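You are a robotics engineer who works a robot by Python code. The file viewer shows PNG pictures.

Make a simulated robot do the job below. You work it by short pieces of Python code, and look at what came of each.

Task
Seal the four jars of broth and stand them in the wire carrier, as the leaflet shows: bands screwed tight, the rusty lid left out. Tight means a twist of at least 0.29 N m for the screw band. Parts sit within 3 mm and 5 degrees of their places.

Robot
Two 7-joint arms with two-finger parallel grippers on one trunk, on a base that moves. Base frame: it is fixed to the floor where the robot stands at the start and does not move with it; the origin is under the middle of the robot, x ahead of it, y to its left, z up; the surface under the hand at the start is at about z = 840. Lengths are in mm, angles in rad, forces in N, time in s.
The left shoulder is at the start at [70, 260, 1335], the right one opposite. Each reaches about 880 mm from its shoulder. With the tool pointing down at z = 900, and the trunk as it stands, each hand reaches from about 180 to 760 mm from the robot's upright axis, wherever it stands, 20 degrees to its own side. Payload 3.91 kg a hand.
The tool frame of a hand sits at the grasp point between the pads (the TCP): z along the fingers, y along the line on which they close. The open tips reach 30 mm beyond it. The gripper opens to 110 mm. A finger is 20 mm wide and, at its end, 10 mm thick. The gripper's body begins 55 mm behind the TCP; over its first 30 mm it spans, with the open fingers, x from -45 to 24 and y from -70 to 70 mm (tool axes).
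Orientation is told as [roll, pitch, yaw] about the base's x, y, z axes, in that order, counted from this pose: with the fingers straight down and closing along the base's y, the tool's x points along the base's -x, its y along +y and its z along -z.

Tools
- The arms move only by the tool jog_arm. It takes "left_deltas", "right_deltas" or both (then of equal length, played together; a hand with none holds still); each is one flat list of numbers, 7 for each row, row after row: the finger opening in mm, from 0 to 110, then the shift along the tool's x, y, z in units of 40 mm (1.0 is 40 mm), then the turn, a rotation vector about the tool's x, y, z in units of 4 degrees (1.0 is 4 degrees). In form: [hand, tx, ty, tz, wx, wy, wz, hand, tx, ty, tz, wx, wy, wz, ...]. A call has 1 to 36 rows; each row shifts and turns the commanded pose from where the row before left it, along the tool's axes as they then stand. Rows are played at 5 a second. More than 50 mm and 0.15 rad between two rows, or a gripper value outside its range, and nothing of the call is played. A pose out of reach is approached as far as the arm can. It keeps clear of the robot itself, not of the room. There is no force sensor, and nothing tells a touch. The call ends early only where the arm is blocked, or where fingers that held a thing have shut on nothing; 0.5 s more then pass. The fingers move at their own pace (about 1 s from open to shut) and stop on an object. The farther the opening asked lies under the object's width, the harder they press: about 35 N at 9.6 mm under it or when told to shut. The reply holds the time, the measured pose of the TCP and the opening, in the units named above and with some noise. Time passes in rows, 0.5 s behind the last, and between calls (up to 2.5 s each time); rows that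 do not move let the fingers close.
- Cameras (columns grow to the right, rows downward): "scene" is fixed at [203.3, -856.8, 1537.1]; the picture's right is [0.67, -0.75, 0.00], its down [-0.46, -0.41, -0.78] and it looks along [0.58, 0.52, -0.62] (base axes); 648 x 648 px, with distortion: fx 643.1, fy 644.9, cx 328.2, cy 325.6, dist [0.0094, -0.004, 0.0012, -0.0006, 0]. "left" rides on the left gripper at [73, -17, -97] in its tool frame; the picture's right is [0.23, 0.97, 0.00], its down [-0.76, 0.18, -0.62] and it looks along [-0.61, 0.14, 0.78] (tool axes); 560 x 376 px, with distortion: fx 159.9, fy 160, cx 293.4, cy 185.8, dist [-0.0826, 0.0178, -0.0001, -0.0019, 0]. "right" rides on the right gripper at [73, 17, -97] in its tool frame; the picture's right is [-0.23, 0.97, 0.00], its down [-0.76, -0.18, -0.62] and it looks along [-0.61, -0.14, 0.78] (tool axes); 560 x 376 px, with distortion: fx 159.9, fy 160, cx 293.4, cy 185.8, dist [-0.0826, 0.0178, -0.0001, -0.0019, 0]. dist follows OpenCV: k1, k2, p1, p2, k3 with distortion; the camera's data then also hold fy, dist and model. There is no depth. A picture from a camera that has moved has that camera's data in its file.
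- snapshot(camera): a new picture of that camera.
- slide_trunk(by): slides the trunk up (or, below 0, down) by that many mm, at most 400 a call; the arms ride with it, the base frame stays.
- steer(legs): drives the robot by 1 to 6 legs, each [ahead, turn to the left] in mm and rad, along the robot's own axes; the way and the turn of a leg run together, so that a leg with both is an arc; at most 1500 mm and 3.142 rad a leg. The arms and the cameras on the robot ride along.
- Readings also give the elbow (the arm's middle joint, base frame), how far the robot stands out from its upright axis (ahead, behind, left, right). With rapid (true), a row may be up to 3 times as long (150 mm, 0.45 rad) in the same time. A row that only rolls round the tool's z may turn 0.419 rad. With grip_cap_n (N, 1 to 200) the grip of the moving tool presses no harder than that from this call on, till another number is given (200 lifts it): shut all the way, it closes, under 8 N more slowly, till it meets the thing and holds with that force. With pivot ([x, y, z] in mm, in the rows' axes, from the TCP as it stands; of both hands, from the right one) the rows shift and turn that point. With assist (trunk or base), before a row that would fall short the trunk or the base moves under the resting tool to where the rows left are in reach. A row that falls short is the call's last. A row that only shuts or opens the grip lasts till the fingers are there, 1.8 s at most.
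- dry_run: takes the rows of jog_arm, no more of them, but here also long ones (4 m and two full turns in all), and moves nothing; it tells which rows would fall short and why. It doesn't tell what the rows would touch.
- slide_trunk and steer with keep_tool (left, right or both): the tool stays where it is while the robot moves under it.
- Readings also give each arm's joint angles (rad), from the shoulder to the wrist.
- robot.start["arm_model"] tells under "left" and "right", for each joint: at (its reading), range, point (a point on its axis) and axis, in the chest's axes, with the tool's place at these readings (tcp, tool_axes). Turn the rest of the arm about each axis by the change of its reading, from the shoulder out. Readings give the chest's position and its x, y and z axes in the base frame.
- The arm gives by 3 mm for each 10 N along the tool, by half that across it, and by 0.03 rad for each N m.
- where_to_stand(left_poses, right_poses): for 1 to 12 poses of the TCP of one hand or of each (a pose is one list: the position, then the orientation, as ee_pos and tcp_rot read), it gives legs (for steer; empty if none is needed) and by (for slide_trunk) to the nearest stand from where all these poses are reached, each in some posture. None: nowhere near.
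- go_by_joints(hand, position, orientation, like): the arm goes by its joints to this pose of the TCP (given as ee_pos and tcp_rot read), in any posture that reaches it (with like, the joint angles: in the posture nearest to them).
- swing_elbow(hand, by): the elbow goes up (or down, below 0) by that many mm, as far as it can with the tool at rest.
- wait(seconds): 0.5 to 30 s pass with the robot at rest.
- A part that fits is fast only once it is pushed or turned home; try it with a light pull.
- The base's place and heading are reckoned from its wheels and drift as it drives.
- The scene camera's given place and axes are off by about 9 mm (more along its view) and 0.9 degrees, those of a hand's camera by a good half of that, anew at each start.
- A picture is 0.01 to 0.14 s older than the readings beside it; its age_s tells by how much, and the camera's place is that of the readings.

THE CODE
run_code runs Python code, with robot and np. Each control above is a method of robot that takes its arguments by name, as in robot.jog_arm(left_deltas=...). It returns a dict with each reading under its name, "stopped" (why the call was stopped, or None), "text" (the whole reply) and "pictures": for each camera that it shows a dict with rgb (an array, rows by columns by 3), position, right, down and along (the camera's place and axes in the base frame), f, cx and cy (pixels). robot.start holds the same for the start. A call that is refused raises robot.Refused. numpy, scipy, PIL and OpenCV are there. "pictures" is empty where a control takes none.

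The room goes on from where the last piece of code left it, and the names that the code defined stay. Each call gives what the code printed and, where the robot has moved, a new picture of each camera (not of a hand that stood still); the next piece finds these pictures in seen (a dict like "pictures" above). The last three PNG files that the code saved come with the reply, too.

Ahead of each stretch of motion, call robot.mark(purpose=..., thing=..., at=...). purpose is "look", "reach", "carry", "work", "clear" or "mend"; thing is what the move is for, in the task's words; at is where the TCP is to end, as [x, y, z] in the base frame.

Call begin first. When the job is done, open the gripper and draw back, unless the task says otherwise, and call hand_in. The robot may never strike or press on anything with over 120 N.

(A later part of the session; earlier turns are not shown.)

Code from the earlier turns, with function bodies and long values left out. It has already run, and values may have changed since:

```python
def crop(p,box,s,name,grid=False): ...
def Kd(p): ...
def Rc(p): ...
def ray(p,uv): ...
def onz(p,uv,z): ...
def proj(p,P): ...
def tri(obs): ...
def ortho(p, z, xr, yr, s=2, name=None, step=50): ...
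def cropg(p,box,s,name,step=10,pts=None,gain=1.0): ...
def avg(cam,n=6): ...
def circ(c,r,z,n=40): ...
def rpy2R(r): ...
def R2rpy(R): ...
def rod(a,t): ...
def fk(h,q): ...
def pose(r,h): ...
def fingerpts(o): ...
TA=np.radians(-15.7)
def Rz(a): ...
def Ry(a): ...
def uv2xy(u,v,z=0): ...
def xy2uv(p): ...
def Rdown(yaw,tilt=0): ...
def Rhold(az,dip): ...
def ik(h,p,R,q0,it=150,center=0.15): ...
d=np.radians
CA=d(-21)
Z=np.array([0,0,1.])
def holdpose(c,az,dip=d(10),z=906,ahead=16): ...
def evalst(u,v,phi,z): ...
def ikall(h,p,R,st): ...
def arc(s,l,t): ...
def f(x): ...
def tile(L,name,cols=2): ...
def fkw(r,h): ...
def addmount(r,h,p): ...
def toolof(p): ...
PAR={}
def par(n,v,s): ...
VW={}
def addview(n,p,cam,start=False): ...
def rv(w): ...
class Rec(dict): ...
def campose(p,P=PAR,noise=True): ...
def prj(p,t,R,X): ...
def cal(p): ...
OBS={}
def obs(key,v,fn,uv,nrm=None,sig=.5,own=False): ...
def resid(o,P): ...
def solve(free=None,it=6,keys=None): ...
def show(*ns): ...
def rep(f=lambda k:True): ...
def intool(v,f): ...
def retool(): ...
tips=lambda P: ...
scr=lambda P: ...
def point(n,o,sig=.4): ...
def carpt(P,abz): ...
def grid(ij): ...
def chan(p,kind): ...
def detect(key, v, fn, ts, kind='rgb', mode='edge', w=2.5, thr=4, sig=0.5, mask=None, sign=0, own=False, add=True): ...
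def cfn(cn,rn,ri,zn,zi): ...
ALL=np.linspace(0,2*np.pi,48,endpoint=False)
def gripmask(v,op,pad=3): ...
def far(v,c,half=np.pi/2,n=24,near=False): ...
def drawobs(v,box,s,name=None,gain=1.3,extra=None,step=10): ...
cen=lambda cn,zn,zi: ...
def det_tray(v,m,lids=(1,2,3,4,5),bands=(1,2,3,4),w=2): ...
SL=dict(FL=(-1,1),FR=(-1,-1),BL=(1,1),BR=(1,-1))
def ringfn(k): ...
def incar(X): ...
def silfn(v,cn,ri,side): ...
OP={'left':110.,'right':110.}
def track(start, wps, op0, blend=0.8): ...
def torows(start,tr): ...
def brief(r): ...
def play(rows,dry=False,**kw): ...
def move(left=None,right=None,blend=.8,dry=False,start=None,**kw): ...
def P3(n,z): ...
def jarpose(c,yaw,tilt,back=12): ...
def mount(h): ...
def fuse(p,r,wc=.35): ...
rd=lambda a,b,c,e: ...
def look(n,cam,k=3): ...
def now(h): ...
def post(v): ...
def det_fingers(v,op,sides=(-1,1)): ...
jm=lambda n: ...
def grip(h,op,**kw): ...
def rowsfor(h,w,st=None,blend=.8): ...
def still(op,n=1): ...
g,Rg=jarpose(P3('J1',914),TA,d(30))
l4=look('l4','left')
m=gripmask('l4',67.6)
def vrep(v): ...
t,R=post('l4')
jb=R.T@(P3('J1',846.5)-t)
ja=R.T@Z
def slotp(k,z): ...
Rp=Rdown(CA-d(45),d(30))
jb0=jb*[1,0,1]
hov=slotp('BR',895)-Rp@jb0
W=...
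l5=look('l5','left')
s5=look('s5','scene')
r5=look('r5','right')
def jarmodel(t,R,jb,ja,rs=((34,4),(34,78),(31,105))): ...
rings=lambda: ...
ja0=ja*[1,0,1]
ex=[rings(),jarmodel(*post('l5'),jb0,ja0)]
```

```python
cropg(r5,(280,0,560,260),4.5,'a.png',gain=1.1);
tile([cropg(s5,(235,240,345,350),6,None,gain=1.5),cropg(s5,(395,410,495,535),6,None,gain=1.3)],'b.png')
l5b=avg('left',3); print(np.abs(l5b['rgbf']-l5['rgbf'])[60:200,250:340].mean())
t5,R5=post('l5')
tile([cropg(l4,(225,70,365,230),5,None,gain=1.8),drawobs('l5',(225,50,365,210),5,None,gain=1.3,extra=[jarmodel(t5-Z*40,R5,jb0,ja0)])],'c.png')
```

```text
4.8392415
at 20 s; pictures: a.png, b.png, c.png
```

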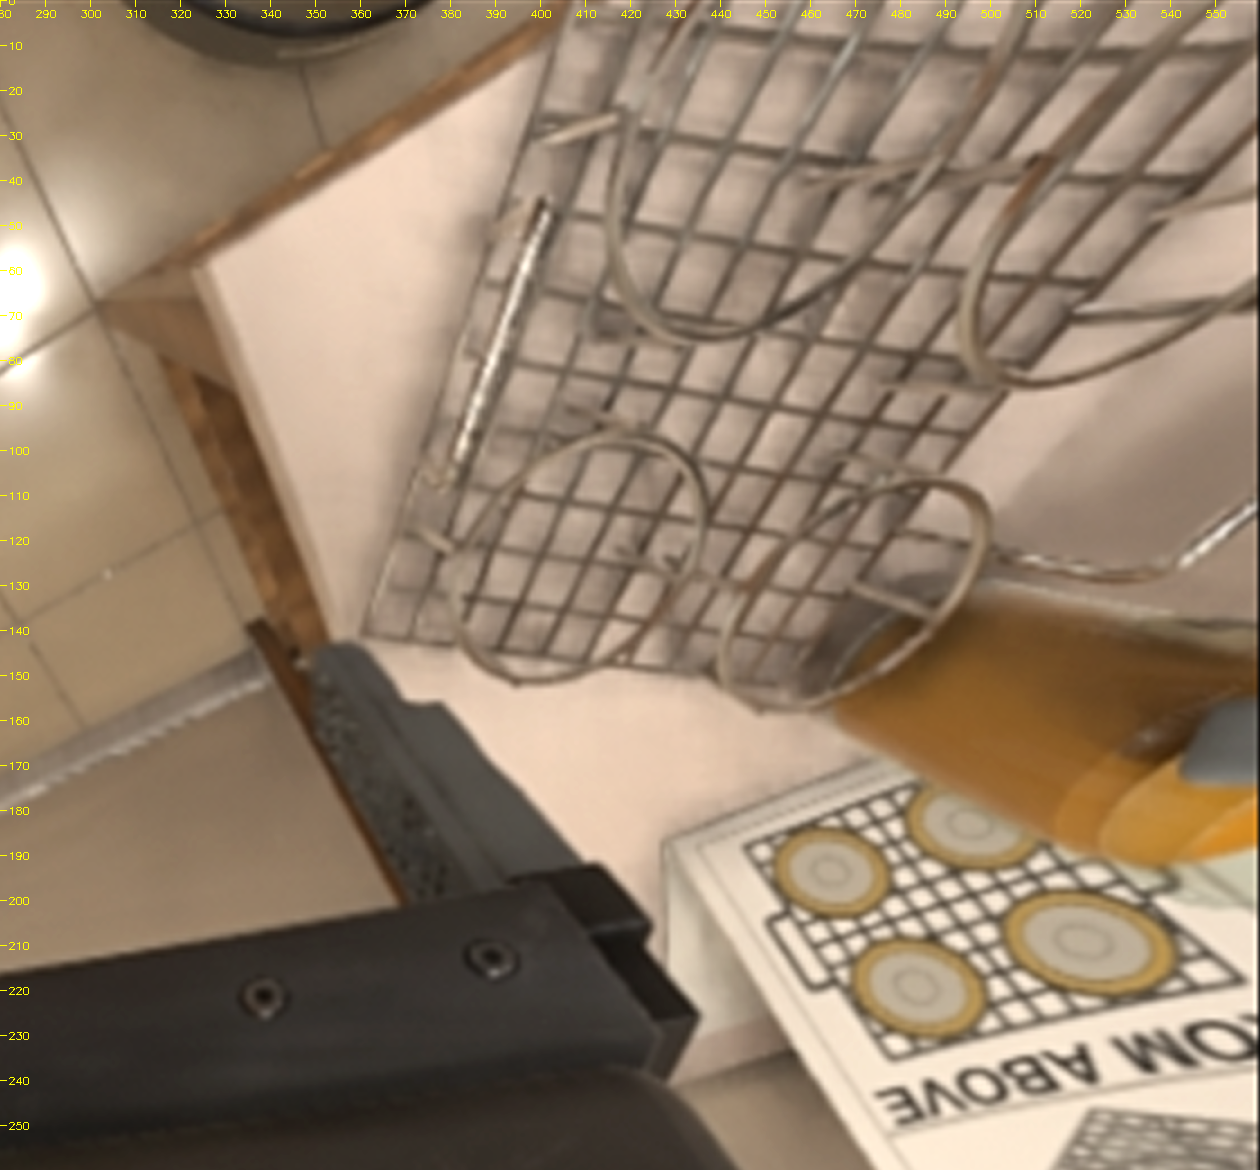

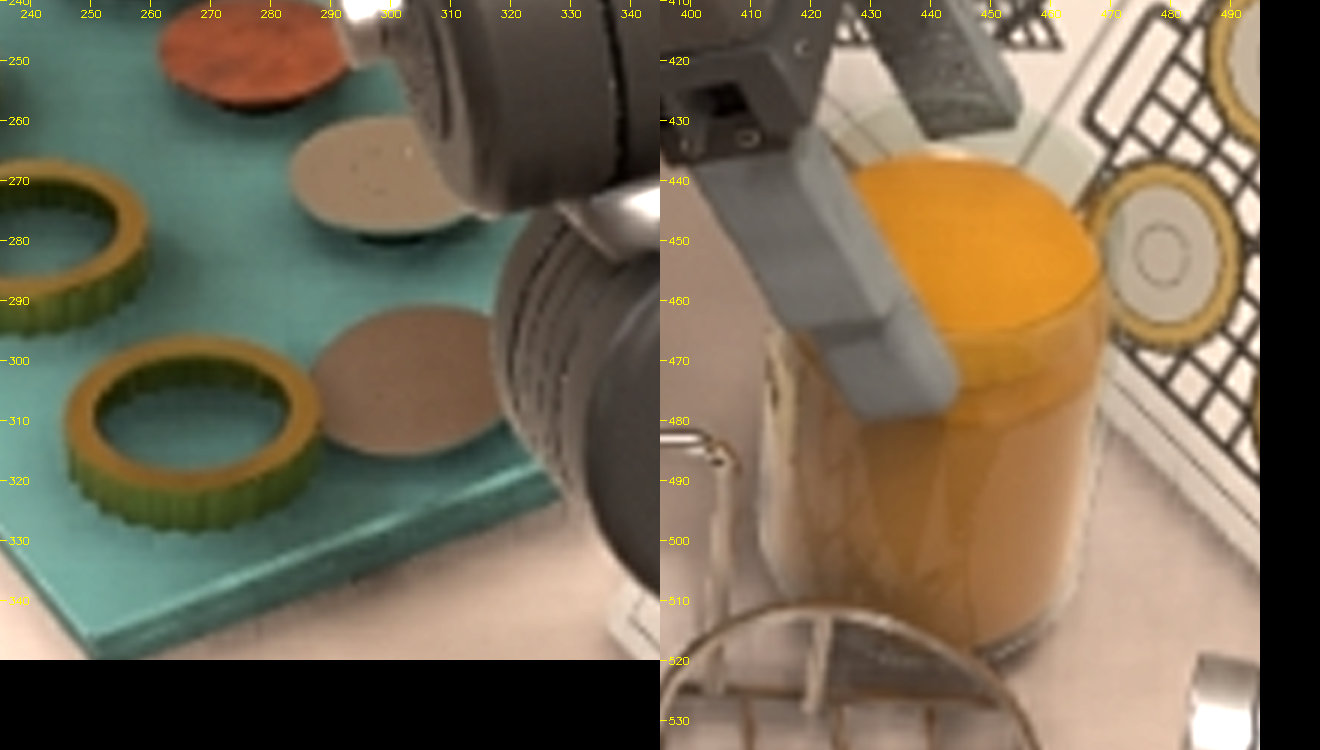

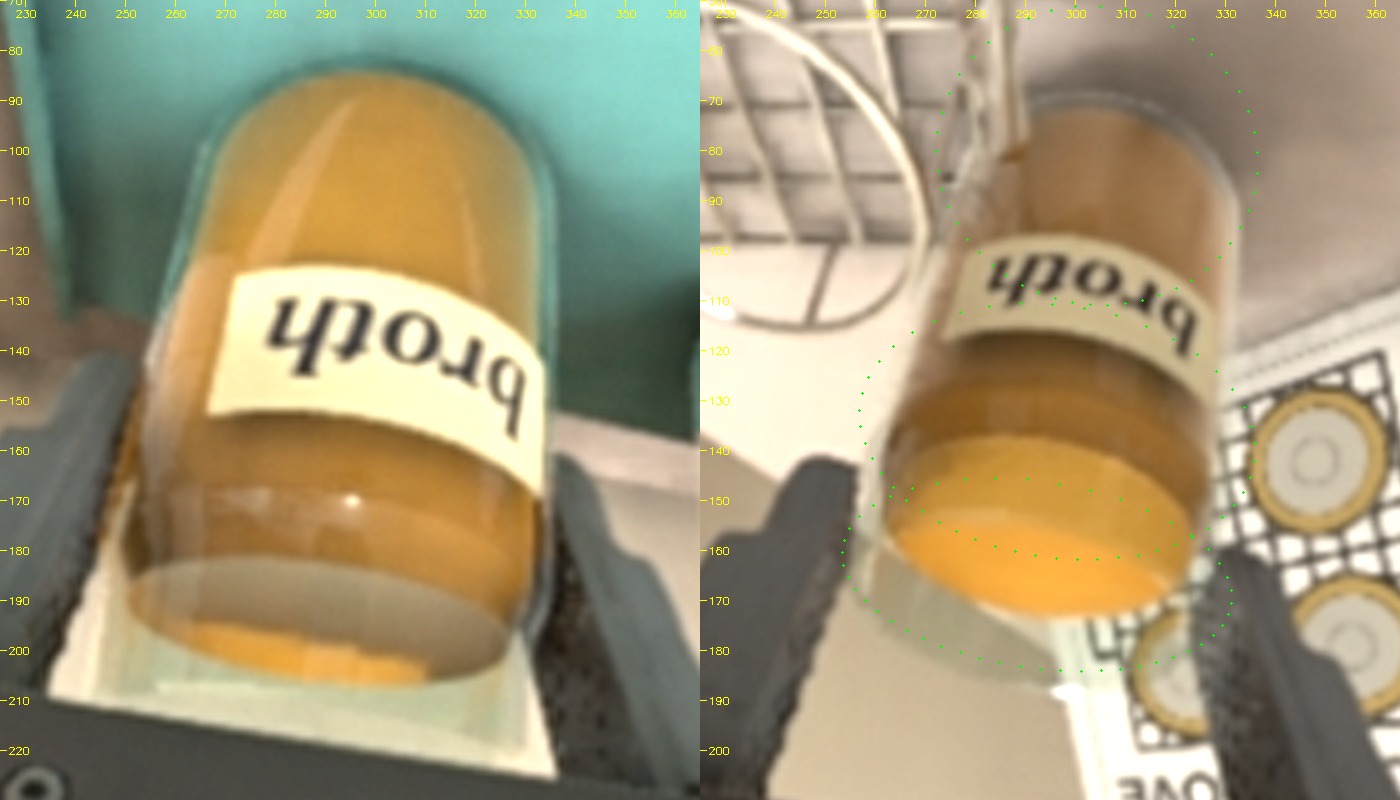

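```python
l5=look('l5','left'); s5=look('s5','scene'); r5=look('r5','right')
def jframe(j):
    a=np.array([j[3],j[4],1.]); a/=np.linalg.norm(a); e1=np.cross([0,1,0],a); e1/=np.linalg.norm(e1); return j[:3],a,e1,np.cross(a,e1)
def jcirc(n,r_,h_):
    def f(P,T):
        c,a,e1,e2=jframe(P[n]); return c+a*h_+r_*(np.outer(np.cos(T),e1)+np.outer(np.sin(T),e2))
    return f
def jsil(n,v,side):
    t,_=campose(VW[v])
    def f(P,T):
        c,a,e1,e2=jframe(P[n]); r_=P['jr'][0]; dd=np.array([(c-t)@e1,(c-t)@e2]); an=np.arctan2(dd[1],dd[0])+side*(np.pi/2+np.arcsin(r_/np.linalg.norm(dd)))
        return c+np.outer(T,a)+r_*(np.cos(an)*e1+np.sin(an)*e2)
    return f
par('jr',[34],1)
par('H',np.r_[t5+R5@jb0-Z*38+Rz(CA-d(45))@[14,0,0],-.05,.1],[30,30,30,.3,.3])
def manual(key,v,fn,ts,pts,sig=.7):
    p=VW[v]; t,R=campose(p); ts=np.array(ts); uv=prj(p,t,R,fn(PAR,ts)); pts=np.array(pts,float)
    i=np.linalg.norm(uv[None]-pts[:,None],axis=2).argmin(1); T=ts[i]; tg=prj(p,t,R,fn(PAR,T+1e-3))-uv[i]; tg/=np.linalg.norm(tg,axis=1)[:,None]
    obs(key,v,lambda P:fn(P,T),pts,np.c_[-tg[:,1],tg[:,0]],sig)
FINE=np.linspace(0,2*np.pi,720); HH=np.linspace(0,90,200)
for it in range(5):
    sg=3 if it<2 else .7
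    manual('Hr','l5',jcirc('H',31,105),FINE,[(260,170),(268,178),(280,184.3),(292,187.5)],sg)
    manual('Hr','s5',jcirc('H',31,105),FINE,[(426,429.5),(433,426.7),(458,429.3),(465,434.5),(469,441)],sg)
    manual('Hb','s5',jcirc('H',33,1),FINE,[(449,521.3),(456,517.5),(461,512)],sg)
    manual('Hb','l5',jcirc('H',33,1),FINE,[(293,69.3),(303,68),(315,70.7),(326,79)],sg)
    manual('Hs1','s5',jsil('H','s5',1),HH,[(411.3,495),(411.8,480)],sg); manual('Hs2','s5',jsil('H','s5',-1),HH,[(466,500),(469,480)],sg)
    manual('Hs1','l5',jsil('H','l5',1),HH,[(333,95),(332,120)],sg); manual('Hs2','l5',jsil('H','l5',-1),HH,[(263,122),(258,138)],sg)
    solve(['H','jr'],3)
print(PAR['H'].round(3).tolist(),PAR['jr']); rep(lambda k:k[0][0]=='H')
c,a,_,_=jframe(PAR['H']); print('rim centre in hand',R5.T@(c+a*105-t5),'tilt',np.degrees(np.arccos(a[2])))
hm=lambda n:np.vstack([jcirc(n,*q)(PAR,ALL) for q in((34,2),(34,78),(31,105))])
tile([drawobs('l5',(225,50,365,210),4,None,extra=[hm('H')]),drawobs('s5',(380,400,500,540),4.5,None,extra=[hm('H')]),drawobs('r5',(440,110,560,230),4.5,None,extra=[hm('H')])],'a.png',3)
cs=cal('s5'); C=onz(cs,[(303.7,520.3),(458.5,527.3)],839); C2=onz(cal('r5'),[(360.5,141.3),(457.5,155.3)],839); print(C,C2,[xy2uv(q) for q in C2], xy2uv(onz(cal('r5'),(325,58.5),838)))
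```

```text
[680.602, -621.831, 856.992, -0.088, 0.04] [33.38]
{'Hr@l5': 1.52, 'Hr@s5': 0.63, 'Hb@s5': 1.09, 'Hb@l5': 1.27, 'Hs1@s5': 1.83, 'Hs2@s5': 1.0, 'Hs1@l5': 0.39, 'Hs2@l5': 0.5}
rim centre in hand [-5.55 -1.78 21.9 ] tilt 5.545119148065619
[[ 550.62 -508.71  839.  ]
 [ 673.62 -656.73  839.  ]] [[ 525.97 -771.47  839.  ]
 [ 682.98 -647.68  839.  ]] [array([ 715.1 , -600.36,  839.  ]), array([ 832.76, -438.71,  839.  ])] [ 581.69 -607.94  838.  ]
at 20 s; pictures: a.png
```

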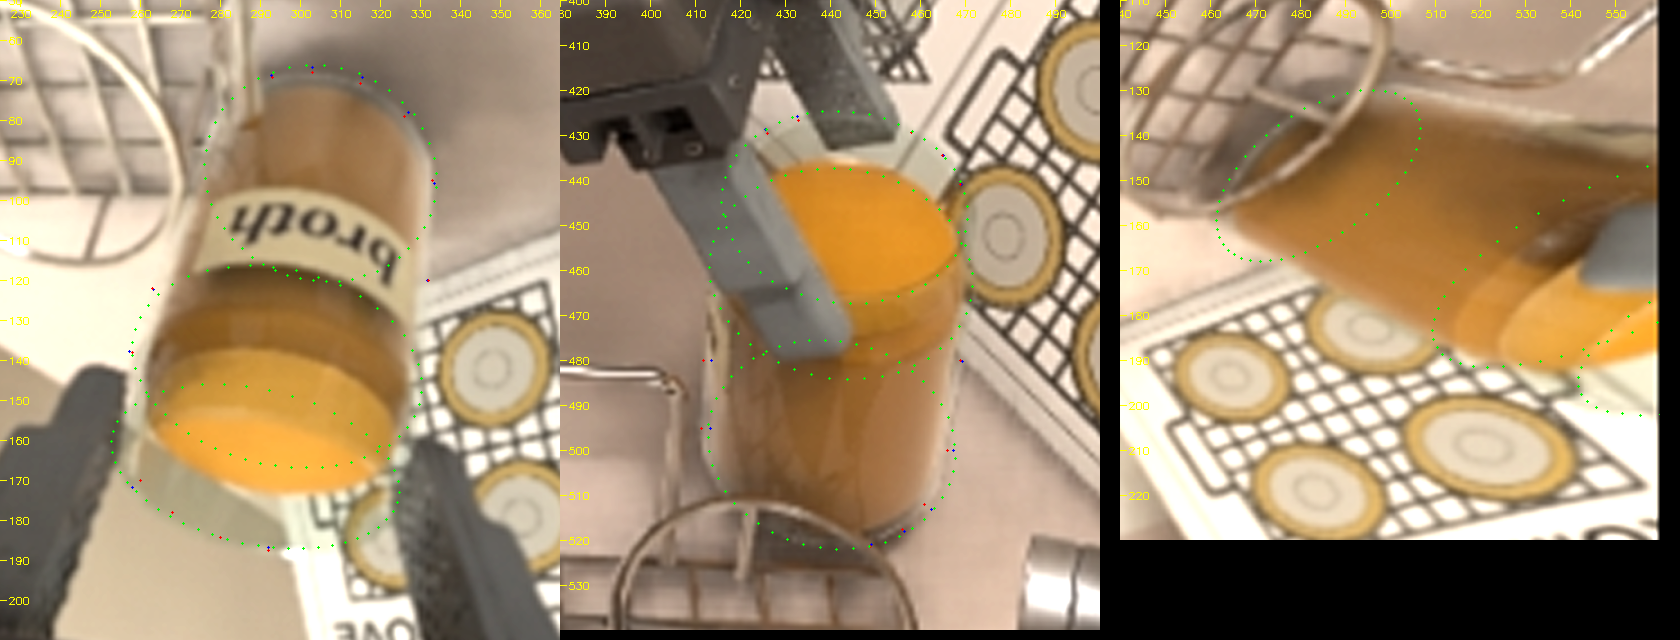

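```python
CAR0=PAR['car'].copy()
t,R=now('left'); hb=R.T@(PAR['H'][:3]-t)
yaw5=R2rpy(R)[2]; Rq=Rdown(yaw5,d(26.3)); b0=xy2uv(PAR['H'][:3]); print(b0)
Rq2=Rdown(TA-d(30),d(26.3))
W=[dict(p=uv2xy(b0[0]-8,b0[1]+45,845)-Rq@hb,R=Rq,v=50),dict(p=uv2xy(770,-140,843)-Rq2@hb,R=Rq2,v=100),dict(p=uv2xy(770,-140,836.5)-Rq2@hb,v=15)]
robot.mark(purpose='mend',thing='first jar of broth',at=W[-1]['p'].tolist())
r=move(left=W)
l6=look('l6','left'); s6=look('s6','scene'); r6=look('r6','right')
par('H6',np.r_[uv2xy(770,-140,838),0,0],[30,30,2,.05,.05])
tile([drawobs('l6',(225,50,365,210),5,None,extra=[hm('H6')]),drawobs('s6',(230,270,370,430),5,None,extra=[hm('H6')])],'a.png')
```

```text
[ 823.48 -414.46  856.99]
t 24.3 stopped None chest z 1234.7
  left [688.0, -333.7, 959.4] [-0.012, -0.466, -0.794] op 62.9 q [1.796, 0.623, -2.046, 2.361, -1.115, -0.565, 2.979]
  right [427.4, -835.0, 988.6] [0.0, -0.002, -0.561] op 109.7 q [1.749, 0.831, -1.782, 1.82, -1.464, 0.098, 2.553]
  err left [-1.43  1.86  1.23] [-0.0122, 0.0018, -0.0022] reading-cam [0.04 0.26 0.3 ]
at 24 s; pictures: scene, left, a.png
```

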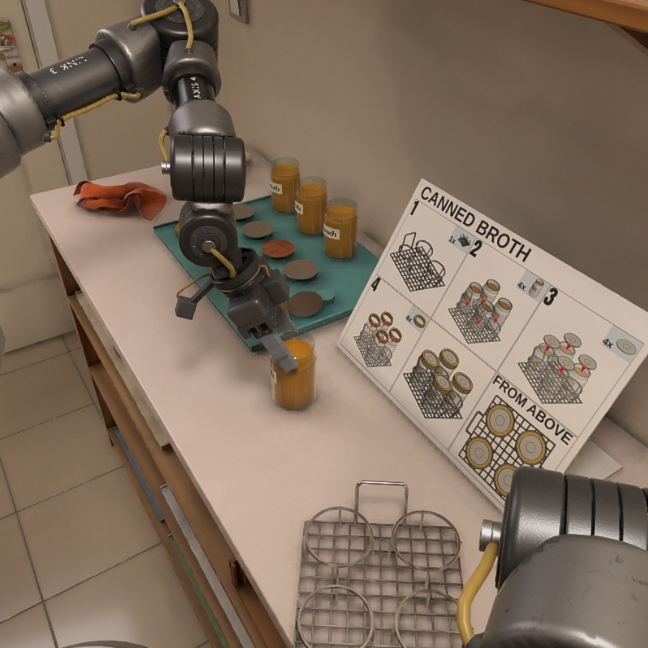

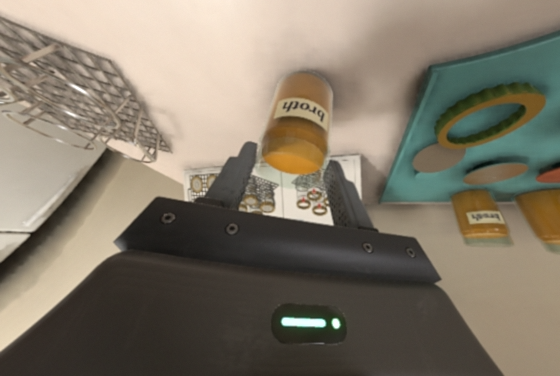

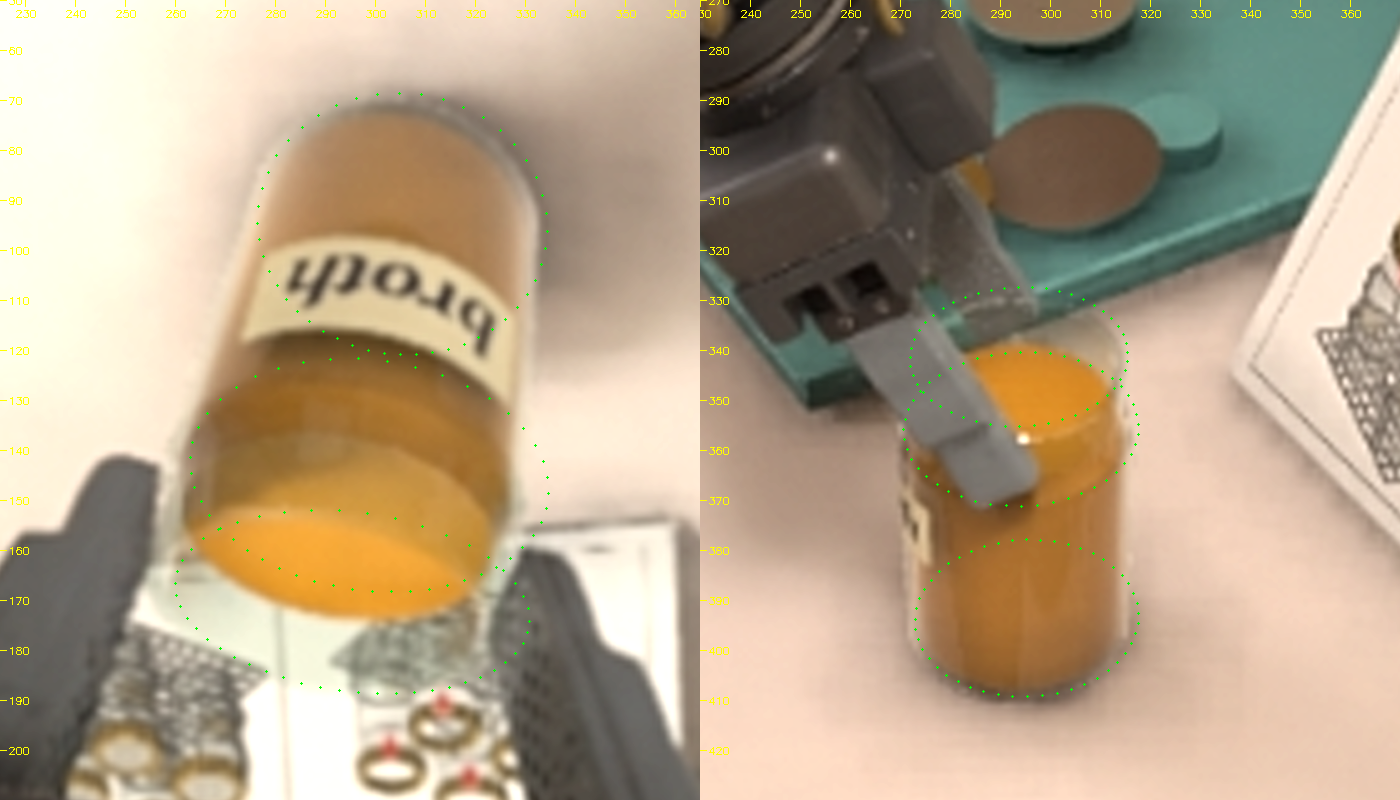

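```python
t,R=now('left'); jc=t+R@[-5.5,0,22.5]; print(jc,xy2uv(jc))
g,Rg=jarpose(np.r_[jc[:2],904],TA-d(30),d(27),10)
rows=np.vstack([still(86,2),rowsfor('left',[dict(p=g,R=Rg,v=80,op=86)],(t,R),.6)])
r=play({'left':rows})
l7=look('l7','left'); s7=look('s7','scene')
PAR['H6'][:2]=jc[:2]
tile([drawobs('l7',(215,70,365,230),5,None,extra=[hm('H6')]),drawobs('s7',(230,290,370,450),5,None,extra=[hm('H6')])],'a.png')
```

```text
[ 698.1  -344.71  942.07] [ 765.33 -142.95  942.07]
t 26.9 stopped None chest z 1234.6
  left [694.6, -341.2, 909.3] [0.007, -0.464, -0.802] op 85.8 q [1.656, 0.607, -2.058, 2.253, -1.059, -0.667, 2.862]
  right [427.5, -835.3, 988.5] [0.0, -0.002, -0.561] op 109.7 q [1.749, 0.831, -1.782, 1.82, -1.466, 0.098, 2.553]
at 27 s; pictures: scene, left, a.png
```

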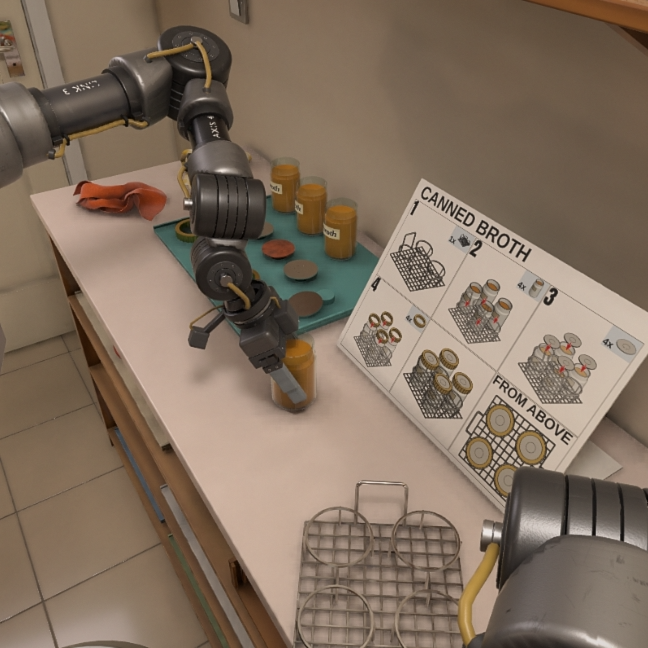

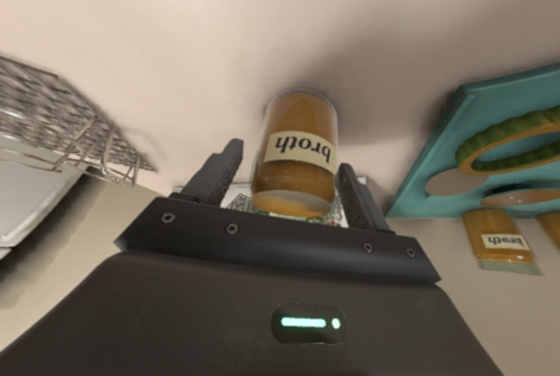

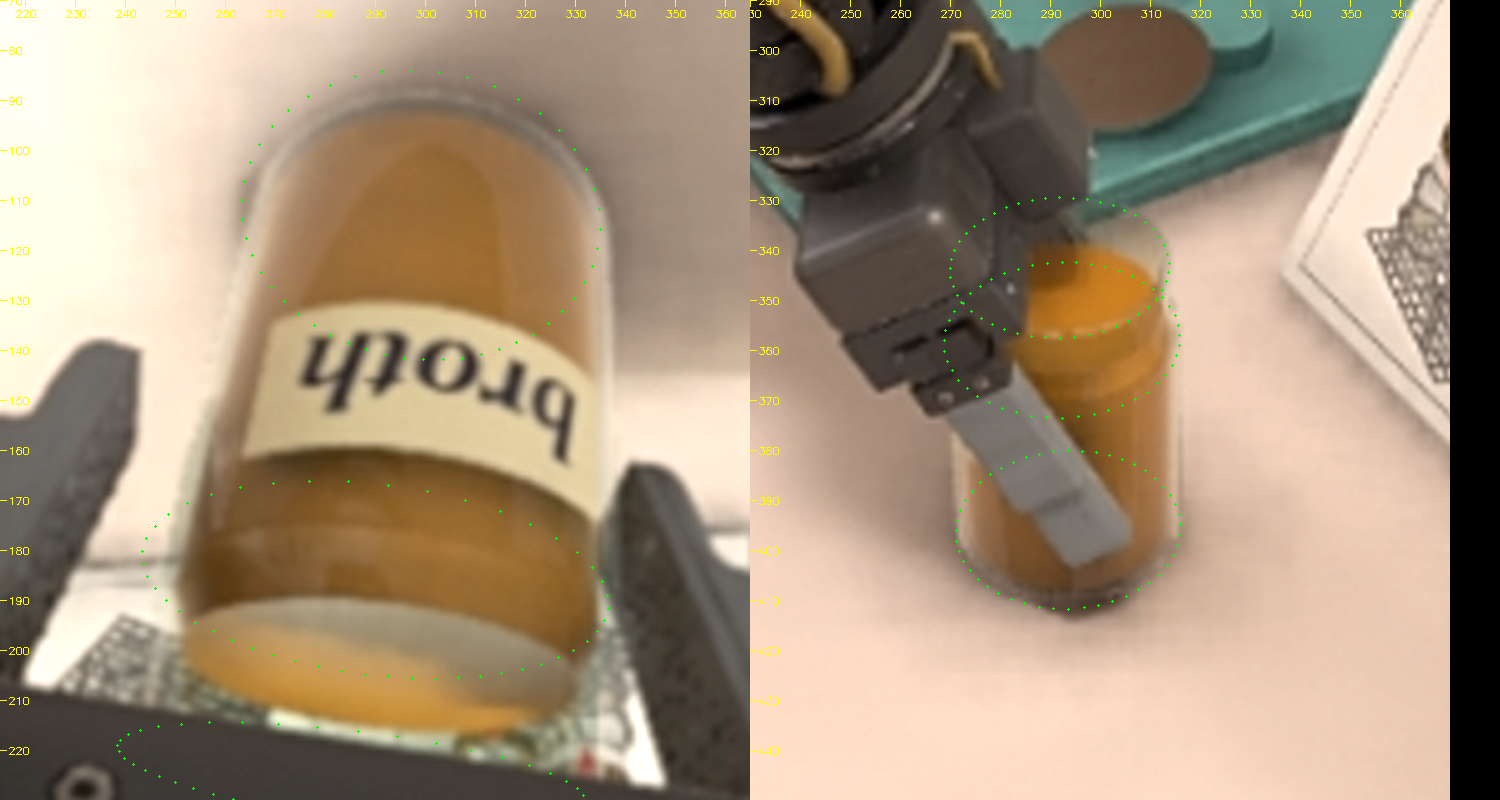

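```python
r=play({'left':np.vstack([[[0,0,1.5/40,-2/40,0,0,0]],still(0,4)])})
l8=look('l8','left')
tile([cropg(l4,(215,70,365,230),5,None,gain=1.8),cropg(l8,(215,70,365,230),5,None,gain=1.3)],'a.png')
```

```text
t 27.9 stopped None chest z 1234.6
  left [695.8, -338.5, 911.8] [0.005, -0.462, -0.801] op 67.9 q [1.66, 0.614, -2.056, 2.257, -1.059, -0.658, 2.859]
  right [427.8, -835.2, 988.6] [0.0, -0.002, -0.561] op 109.7 q [1.751, 0.831, -1.782, 1.82, -1.466, 0.098, 2.553]
at 28 s; pictures: scene, left, a.png
```

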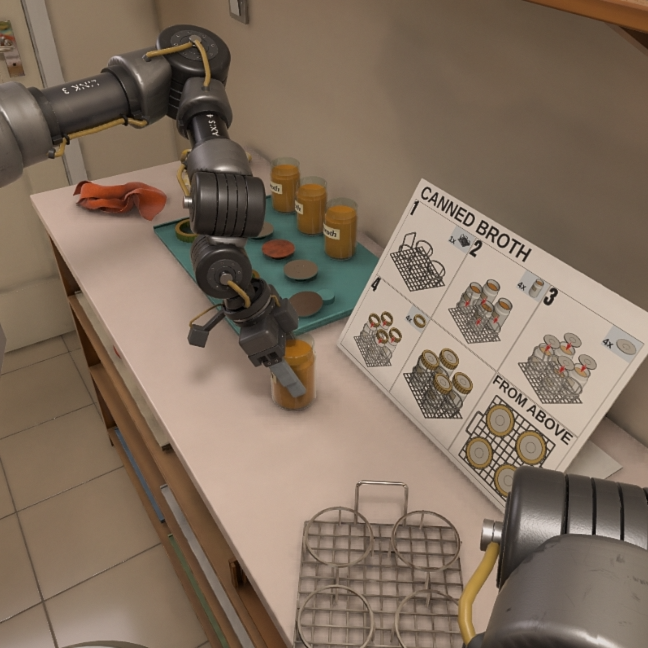

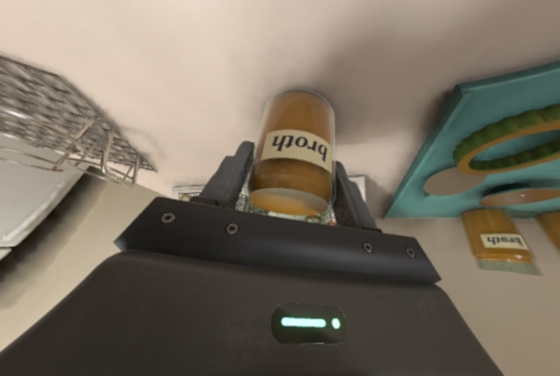

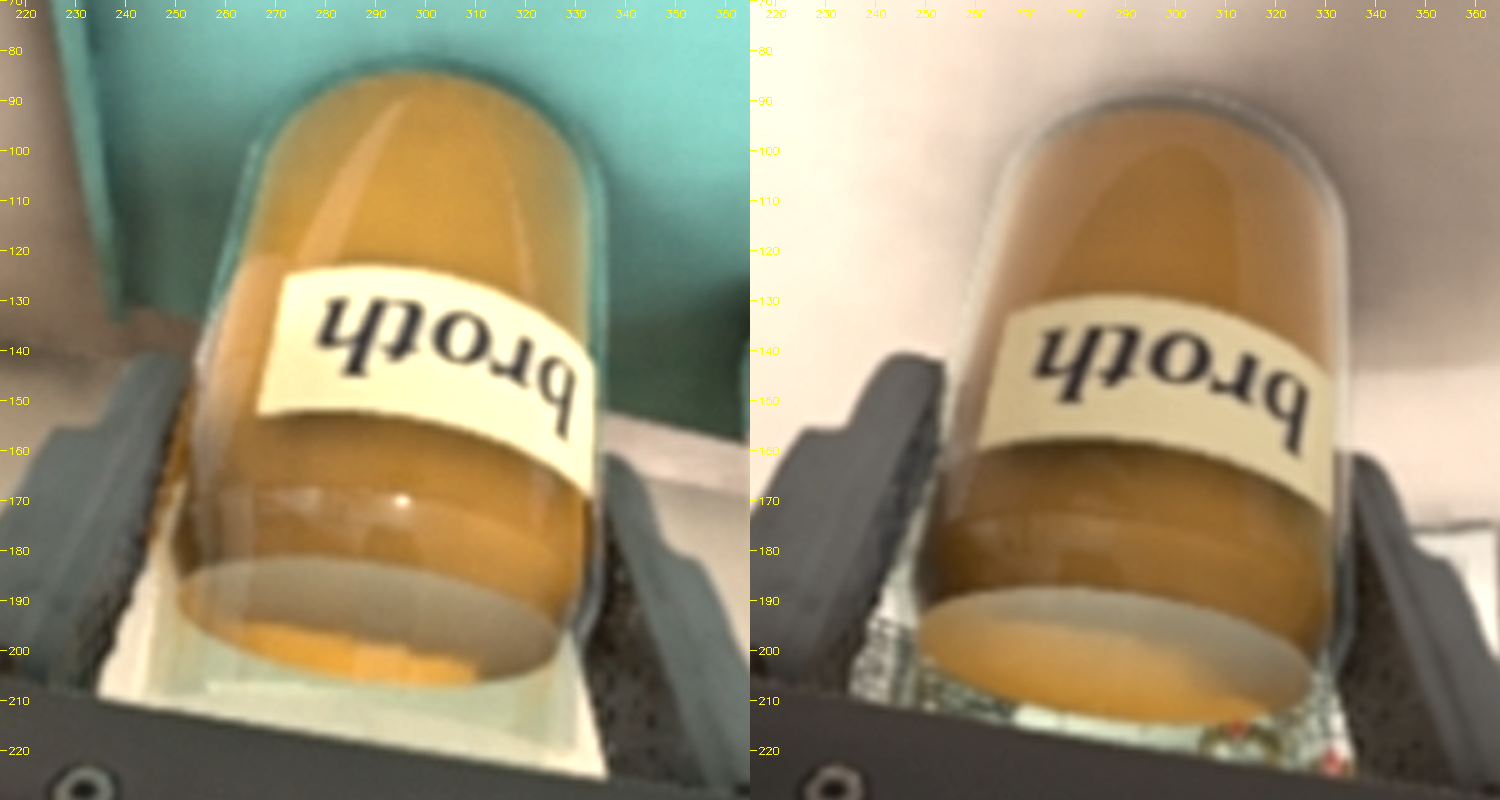

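```python
def cpt(P,n,abz):
    c=P[n]; return np.array(abz,float).reshape(-1,3)@Rz(c[2]).T+[c[0],c[1],P['car'][2]]
def ringf(n,k): return lambda P,T:cpt(P,n,np.c_[SL[k][0]*P['ring'][0]+P['ring'][1]*np.cos(T),SL[k][1]*P['ring'][0]+P['ring'][1]*np.sin(T),np.full(len(T),P['ring'][2])])
def gridf(n,ij): return lambda P:cpt(P,n,np.c_[np.array(ij)*P['car'][4],np.zeros(len(ij))])
def wiref(n,ax,i): return lambda P,T:cpt(P,n,np.c_[(np.c_[T,np.full(len(T),i)] if ax==0 else np.c_[np.full(len(T),i),T])*P['car'][4],np.zeros(len(T))])
def carmodel(n):
    L=[ringf(n,k)(PAR,ALL) for k in SL]+[gridf(n,[(i,j) for i in range(-5,6) for j in range(-5,6)])(PAR)]
    L+=[cpt(PAR,n,[[a,s*112.5,57] for a in np.arange(-29,30,4)]) for s in(-1,1)]
    return np.vstack(L)
par('C2',[540,-642,d(-50)],[30,30,.2])
obs('g2','s6',gridf('C2',[(-5,5)]),[(303.7,520.3)],sig=2); obs('g2','r6',gridf('C2',[(5,-5)]),[(360.5,141.3)],sig=1)
solve(['C2']); OBS.pop(('g2','s6'))
for it in range(3):
    for k in('FL','BL','FR'): detect('ring'+k,'s6',ringf('C2',k),ALL,'gray','ridge',sign=-1,w=4 if it==0 else 1.5,thr=5)
    for k in SL: detect('ring'+k,'r6',ringf('C2',k),ALL,'gray','ridge',sign=-1,w=2,thr=5,sig=1) if it else None
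    solve(['C2','v_r6'],3)
print(PAR['C2'].round(4).tolist(),xy2uv(PAR['C2'][:2])); vrep('r6')
drawobs('s6',(280,470,490,648),5,'a.png',extra=[carmodel('C2')]); drawobs('r6',(340,0,560,180),5,'b.png',gain=1.1,extra=[carmodel('C2')]);
```

```text
[536.4523, -640.8083, -0.8878] [ 689.84 -471.74    0.  ]
r6 [-0.0163, -0.1132, -0.5577, 0.0001, 0.0009, 0.0006] post-read [-0.52  0.14 -0.4 ] post-raw [ 0.76 -0.46 -1.01]
{'g2@r6': 0.87, 'ringFL@r6': 0.79, 'ringFR@r6': 1.05, 'ringBL@r6': 0.66, 'ringBR@r6': 0.74}
at 28 s; pictures: a.png, b.png
```

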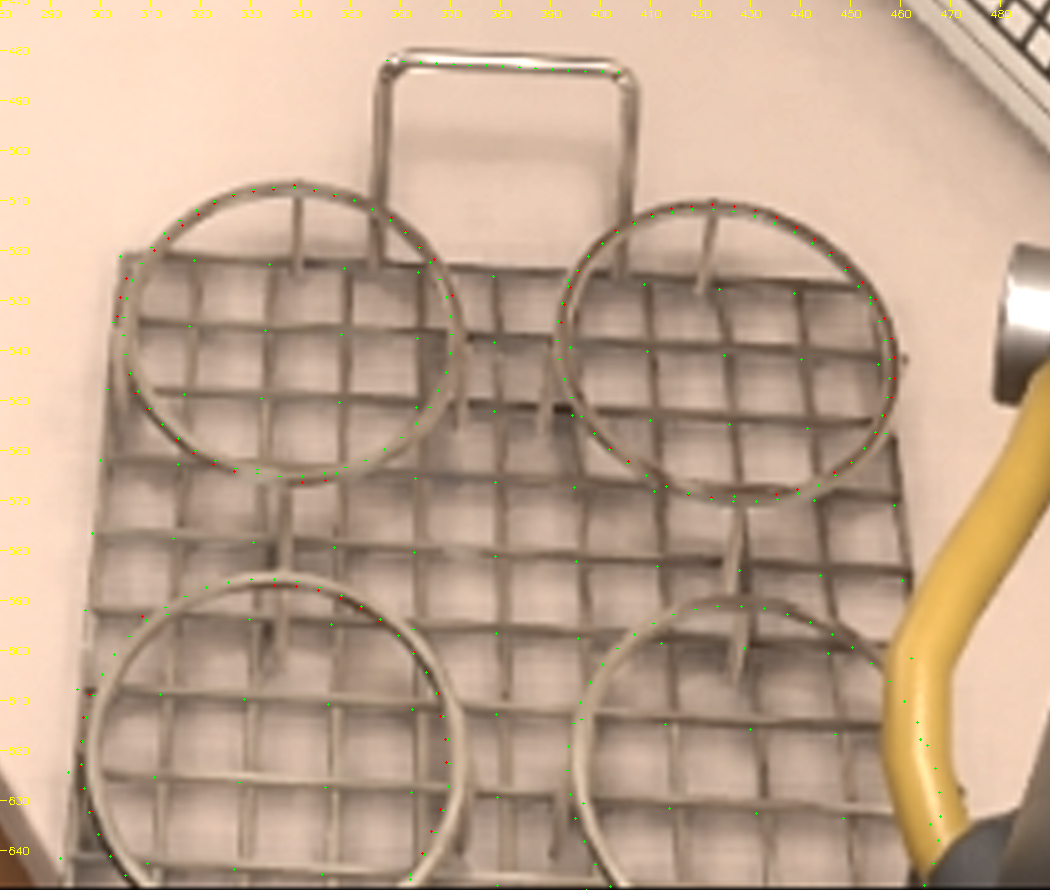

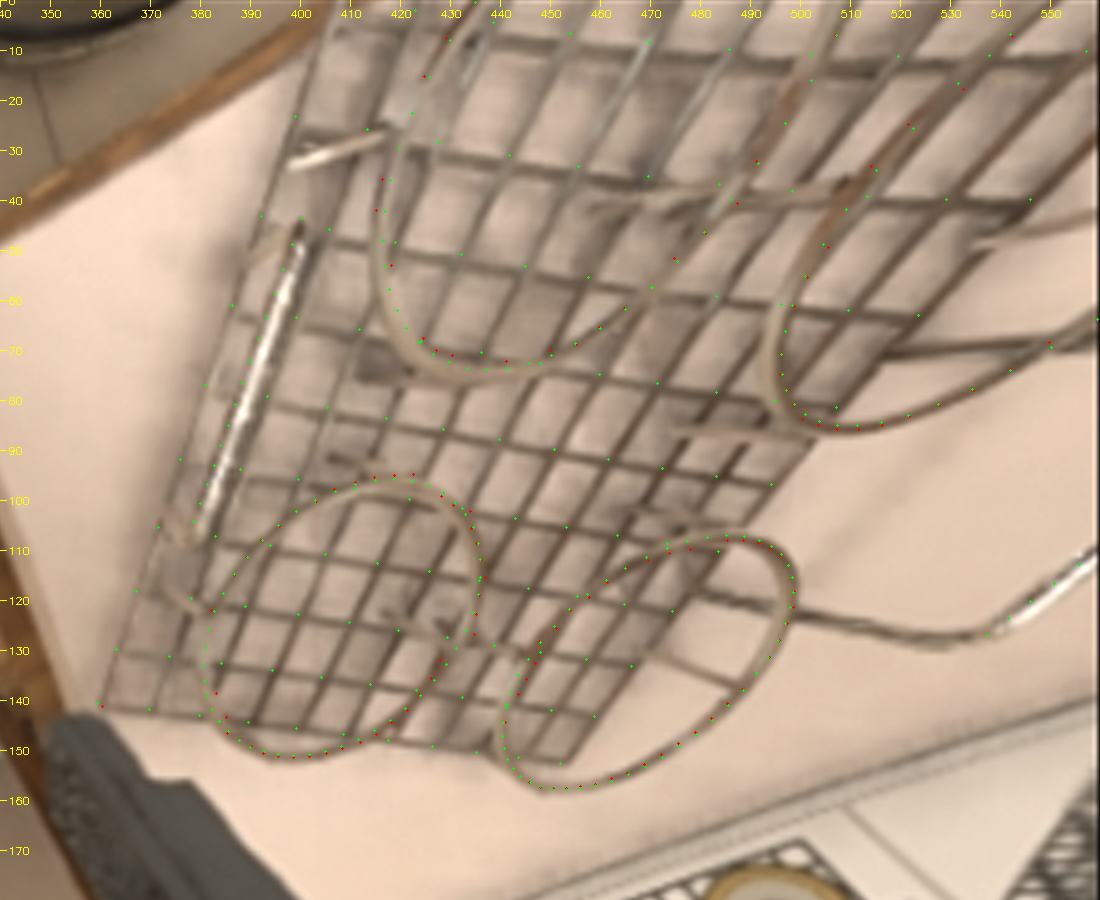

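```python
hp=cpt(PAR,'C2',[0,-112.5,57])[0]; Rh=Rdown(PAR['C2'][2])
W=[dict(p=hp+Z*60,R=Rh,op=30,v=160),dict(p=hp+Z*20,v=70)]
CT=np.r_[CAR0[:2]+uv2xy(-12,0)[:2],CAR0[3]]
W2=[]
for k in np.linspace(0,1,7)[1:]:
    c=PAR['C2']*(1-k)+CT*k; W2.append(dict(p=np.r_[c[:2],hp[2]+20]+Rz(c[2])@[0,-112.5,0],R=Rdown(c[2]),v=80))
park=(uv2xy(730,-650,1010),Rdown(CA+d(85),d(30)))
st=now('right')
print(robot.dry_run(right_deltas=torows(st,[(w['p'],w.get('R',Rh),30) for w in W+W2]+[(W2[-1]['p']+Z*50,W2[-1]['R'],30),(*park,30)]).ravel().tolist())['text'])
```

```text
right hand would fall short: row 1, 2, 3, 4 (row 1: joint 5, 7 at its end (1 is at the shoulder); short by 52.0 mm and 0.122 rad; another posture of the arm reaches the last pose; with assist the robot looks for a place from which the rows are in reach)
at 28 s; pictures: scene
```

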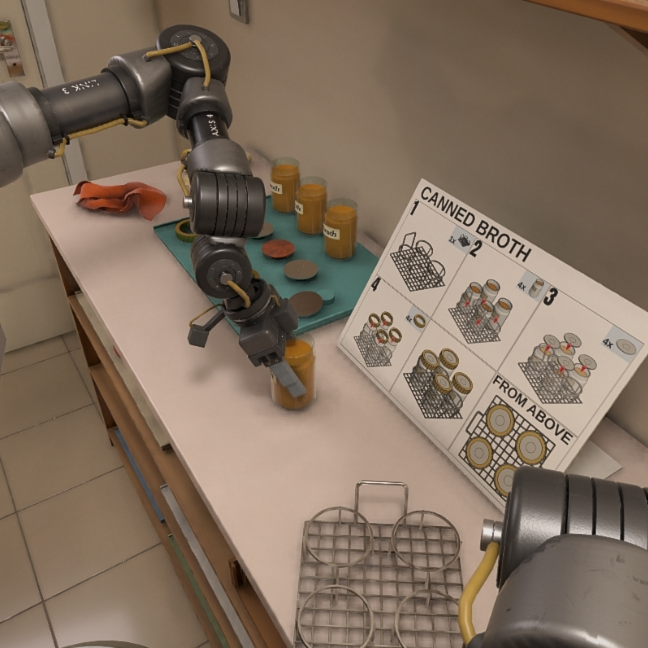

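```python
Rh=Rdown(PAR['C2'][2]+np.pi)
W=[dict(p=hp+Z*60,R=Rh,op=30,v=160,w=.72),dict(p=hp+Z*20,v=70)]
for w in W2: w['R']=Rz(np.pi)@w['R']
park=(uv2xy(700,-660,1010),Rdown(CA+np.pi))
def dry(h,wl,st=None):
    st=st or now(h); L=[];p,R=st
    for w in wl: p=w.get('p',p);R=w.get('R',R);L.append((p,R,w.get('op',OP[h])))
    print(robot.dry_run(**{h+'_deltas':torows(st,L).ravel().tolist()})['text'])
dry('right',W+W2+[dict(p=W2[-1]['p']+Z*50),dict(p=park[0],R=park[1])])
```

```text
every row is in reach
at 28 s; pictures: scene
```

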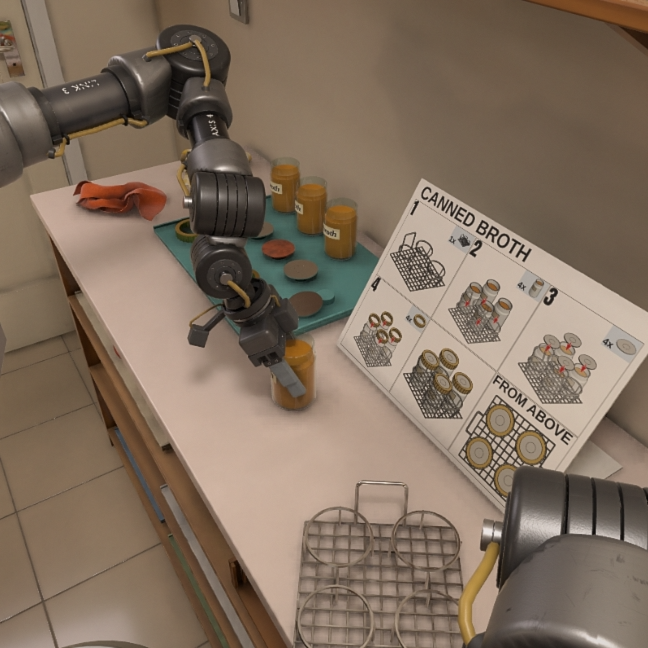

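```python
robot.mark(purpose='mend',thing='wire carrier',at=(hp+Z*20).tolist())
r=move(right=W)
r7=look('r7','right')
drawobs('r7',(60,40,400,260),4,'a.png',gain=1.1,extra=[carmodel('C2')]);
```

```text
t 33.7 stopped None chest z 1235.0
  left [695.9, -338.5, 911.8] [0.005, -0.462, -0.801] op 67.9 q [1.658, 0.614, -2.056, 2.255, -1.059, -0.661, 2.857]
  right [448.7, -711.1, 916.8] [0.003, -0.002, 2.254] op 29.9 q [1.805, 0.536, -2.157, 2.03, -1.07, -0.012, 0.188]
  err right [-0.97  0.71  0.75] [-0.0, 0.0046, -0.0015] reading-cam [ 0.31 -0.37 -0.14]
at 34 s; pictures: scene, right, a.png
```

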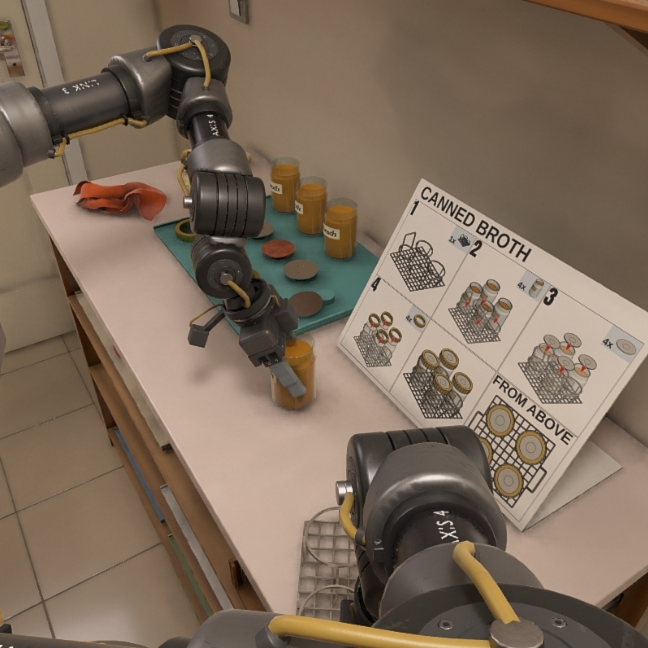

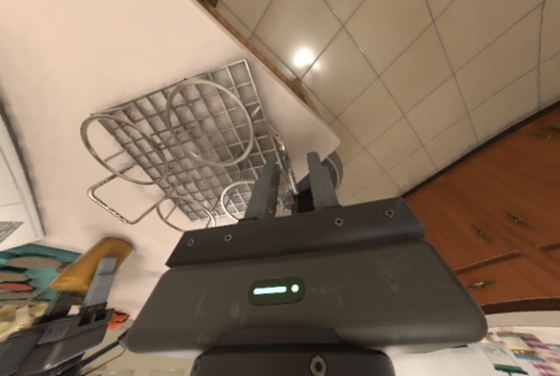

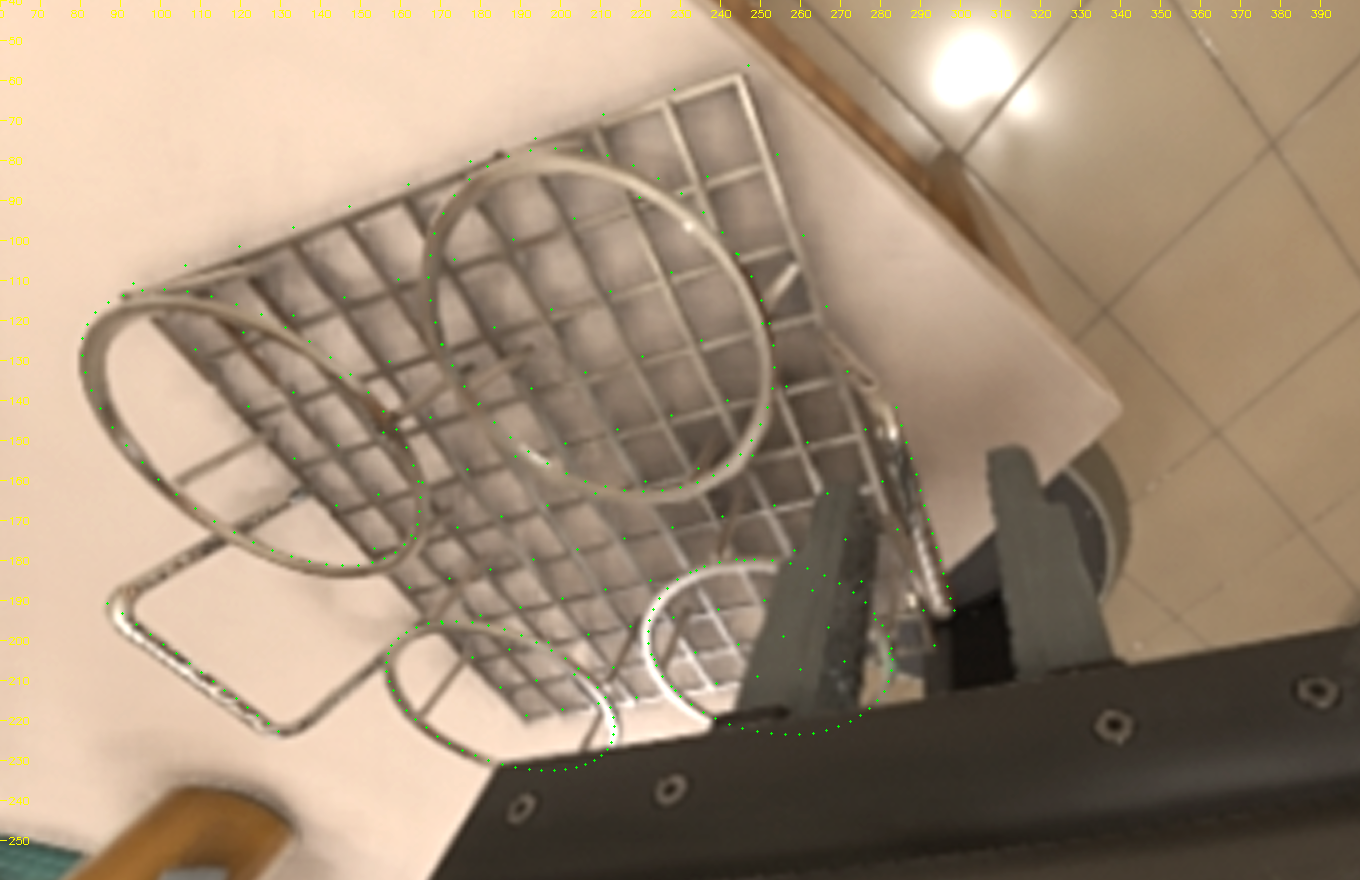

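```python
r=play({'right':still(0,3)})
robot.mark(purpose='mend',thing='wire carrier',at=W2[-1]['p'].tolist())
st=now('right')
for w in W2: w['p'][2]=st[0][2]
if 1.5<r['right_opening']<7: r=move(right=W2)
r8=look('r8','right'); par('C3',CT,[20,20,.1])
drawobs('r8',(60,40,400,260),4,'a.png',gain=1.1,extra=[carmodel('C3')]);
```

```text
t 34.9 stopped None chest z 1235.0
  left [695.9, -338.5, 911.8] [0.005, -0.462, -0.801] op 67.9 q [1.658, 0.614, -2.056, 2.255, -1.059, -0.661, 2.857]
  right [448.3, -710.9, 916.6] [0.001, -0.002, 2.255] op 4.2 q [1.806, 0.536, -2.155, 2.032, -1.07, -0.01, 0.187]
t 37.9 stopped None chest z 1234.8
  left [695.9, -338.4, 911.8] [0.005, -0.462, -0.801] op 67.9 q [1.66, 0.614, -2.056, 2.255, -1.059, -0.66, 2.857]
  right [585.0, -645.1, 917.4] [-0.002, 0.0, 2.782] op 4.2 q [1.773, 0.154, -2.138, 1.585, -1.033, 0.194, -0.346]
  err right [-0.83 -0.43  0.13] [0.0017, 0.0005, -0.004] reading-cam [ 0.39  0.13 -0.36]
at 38 s; pictures: scene, right, a.png
```

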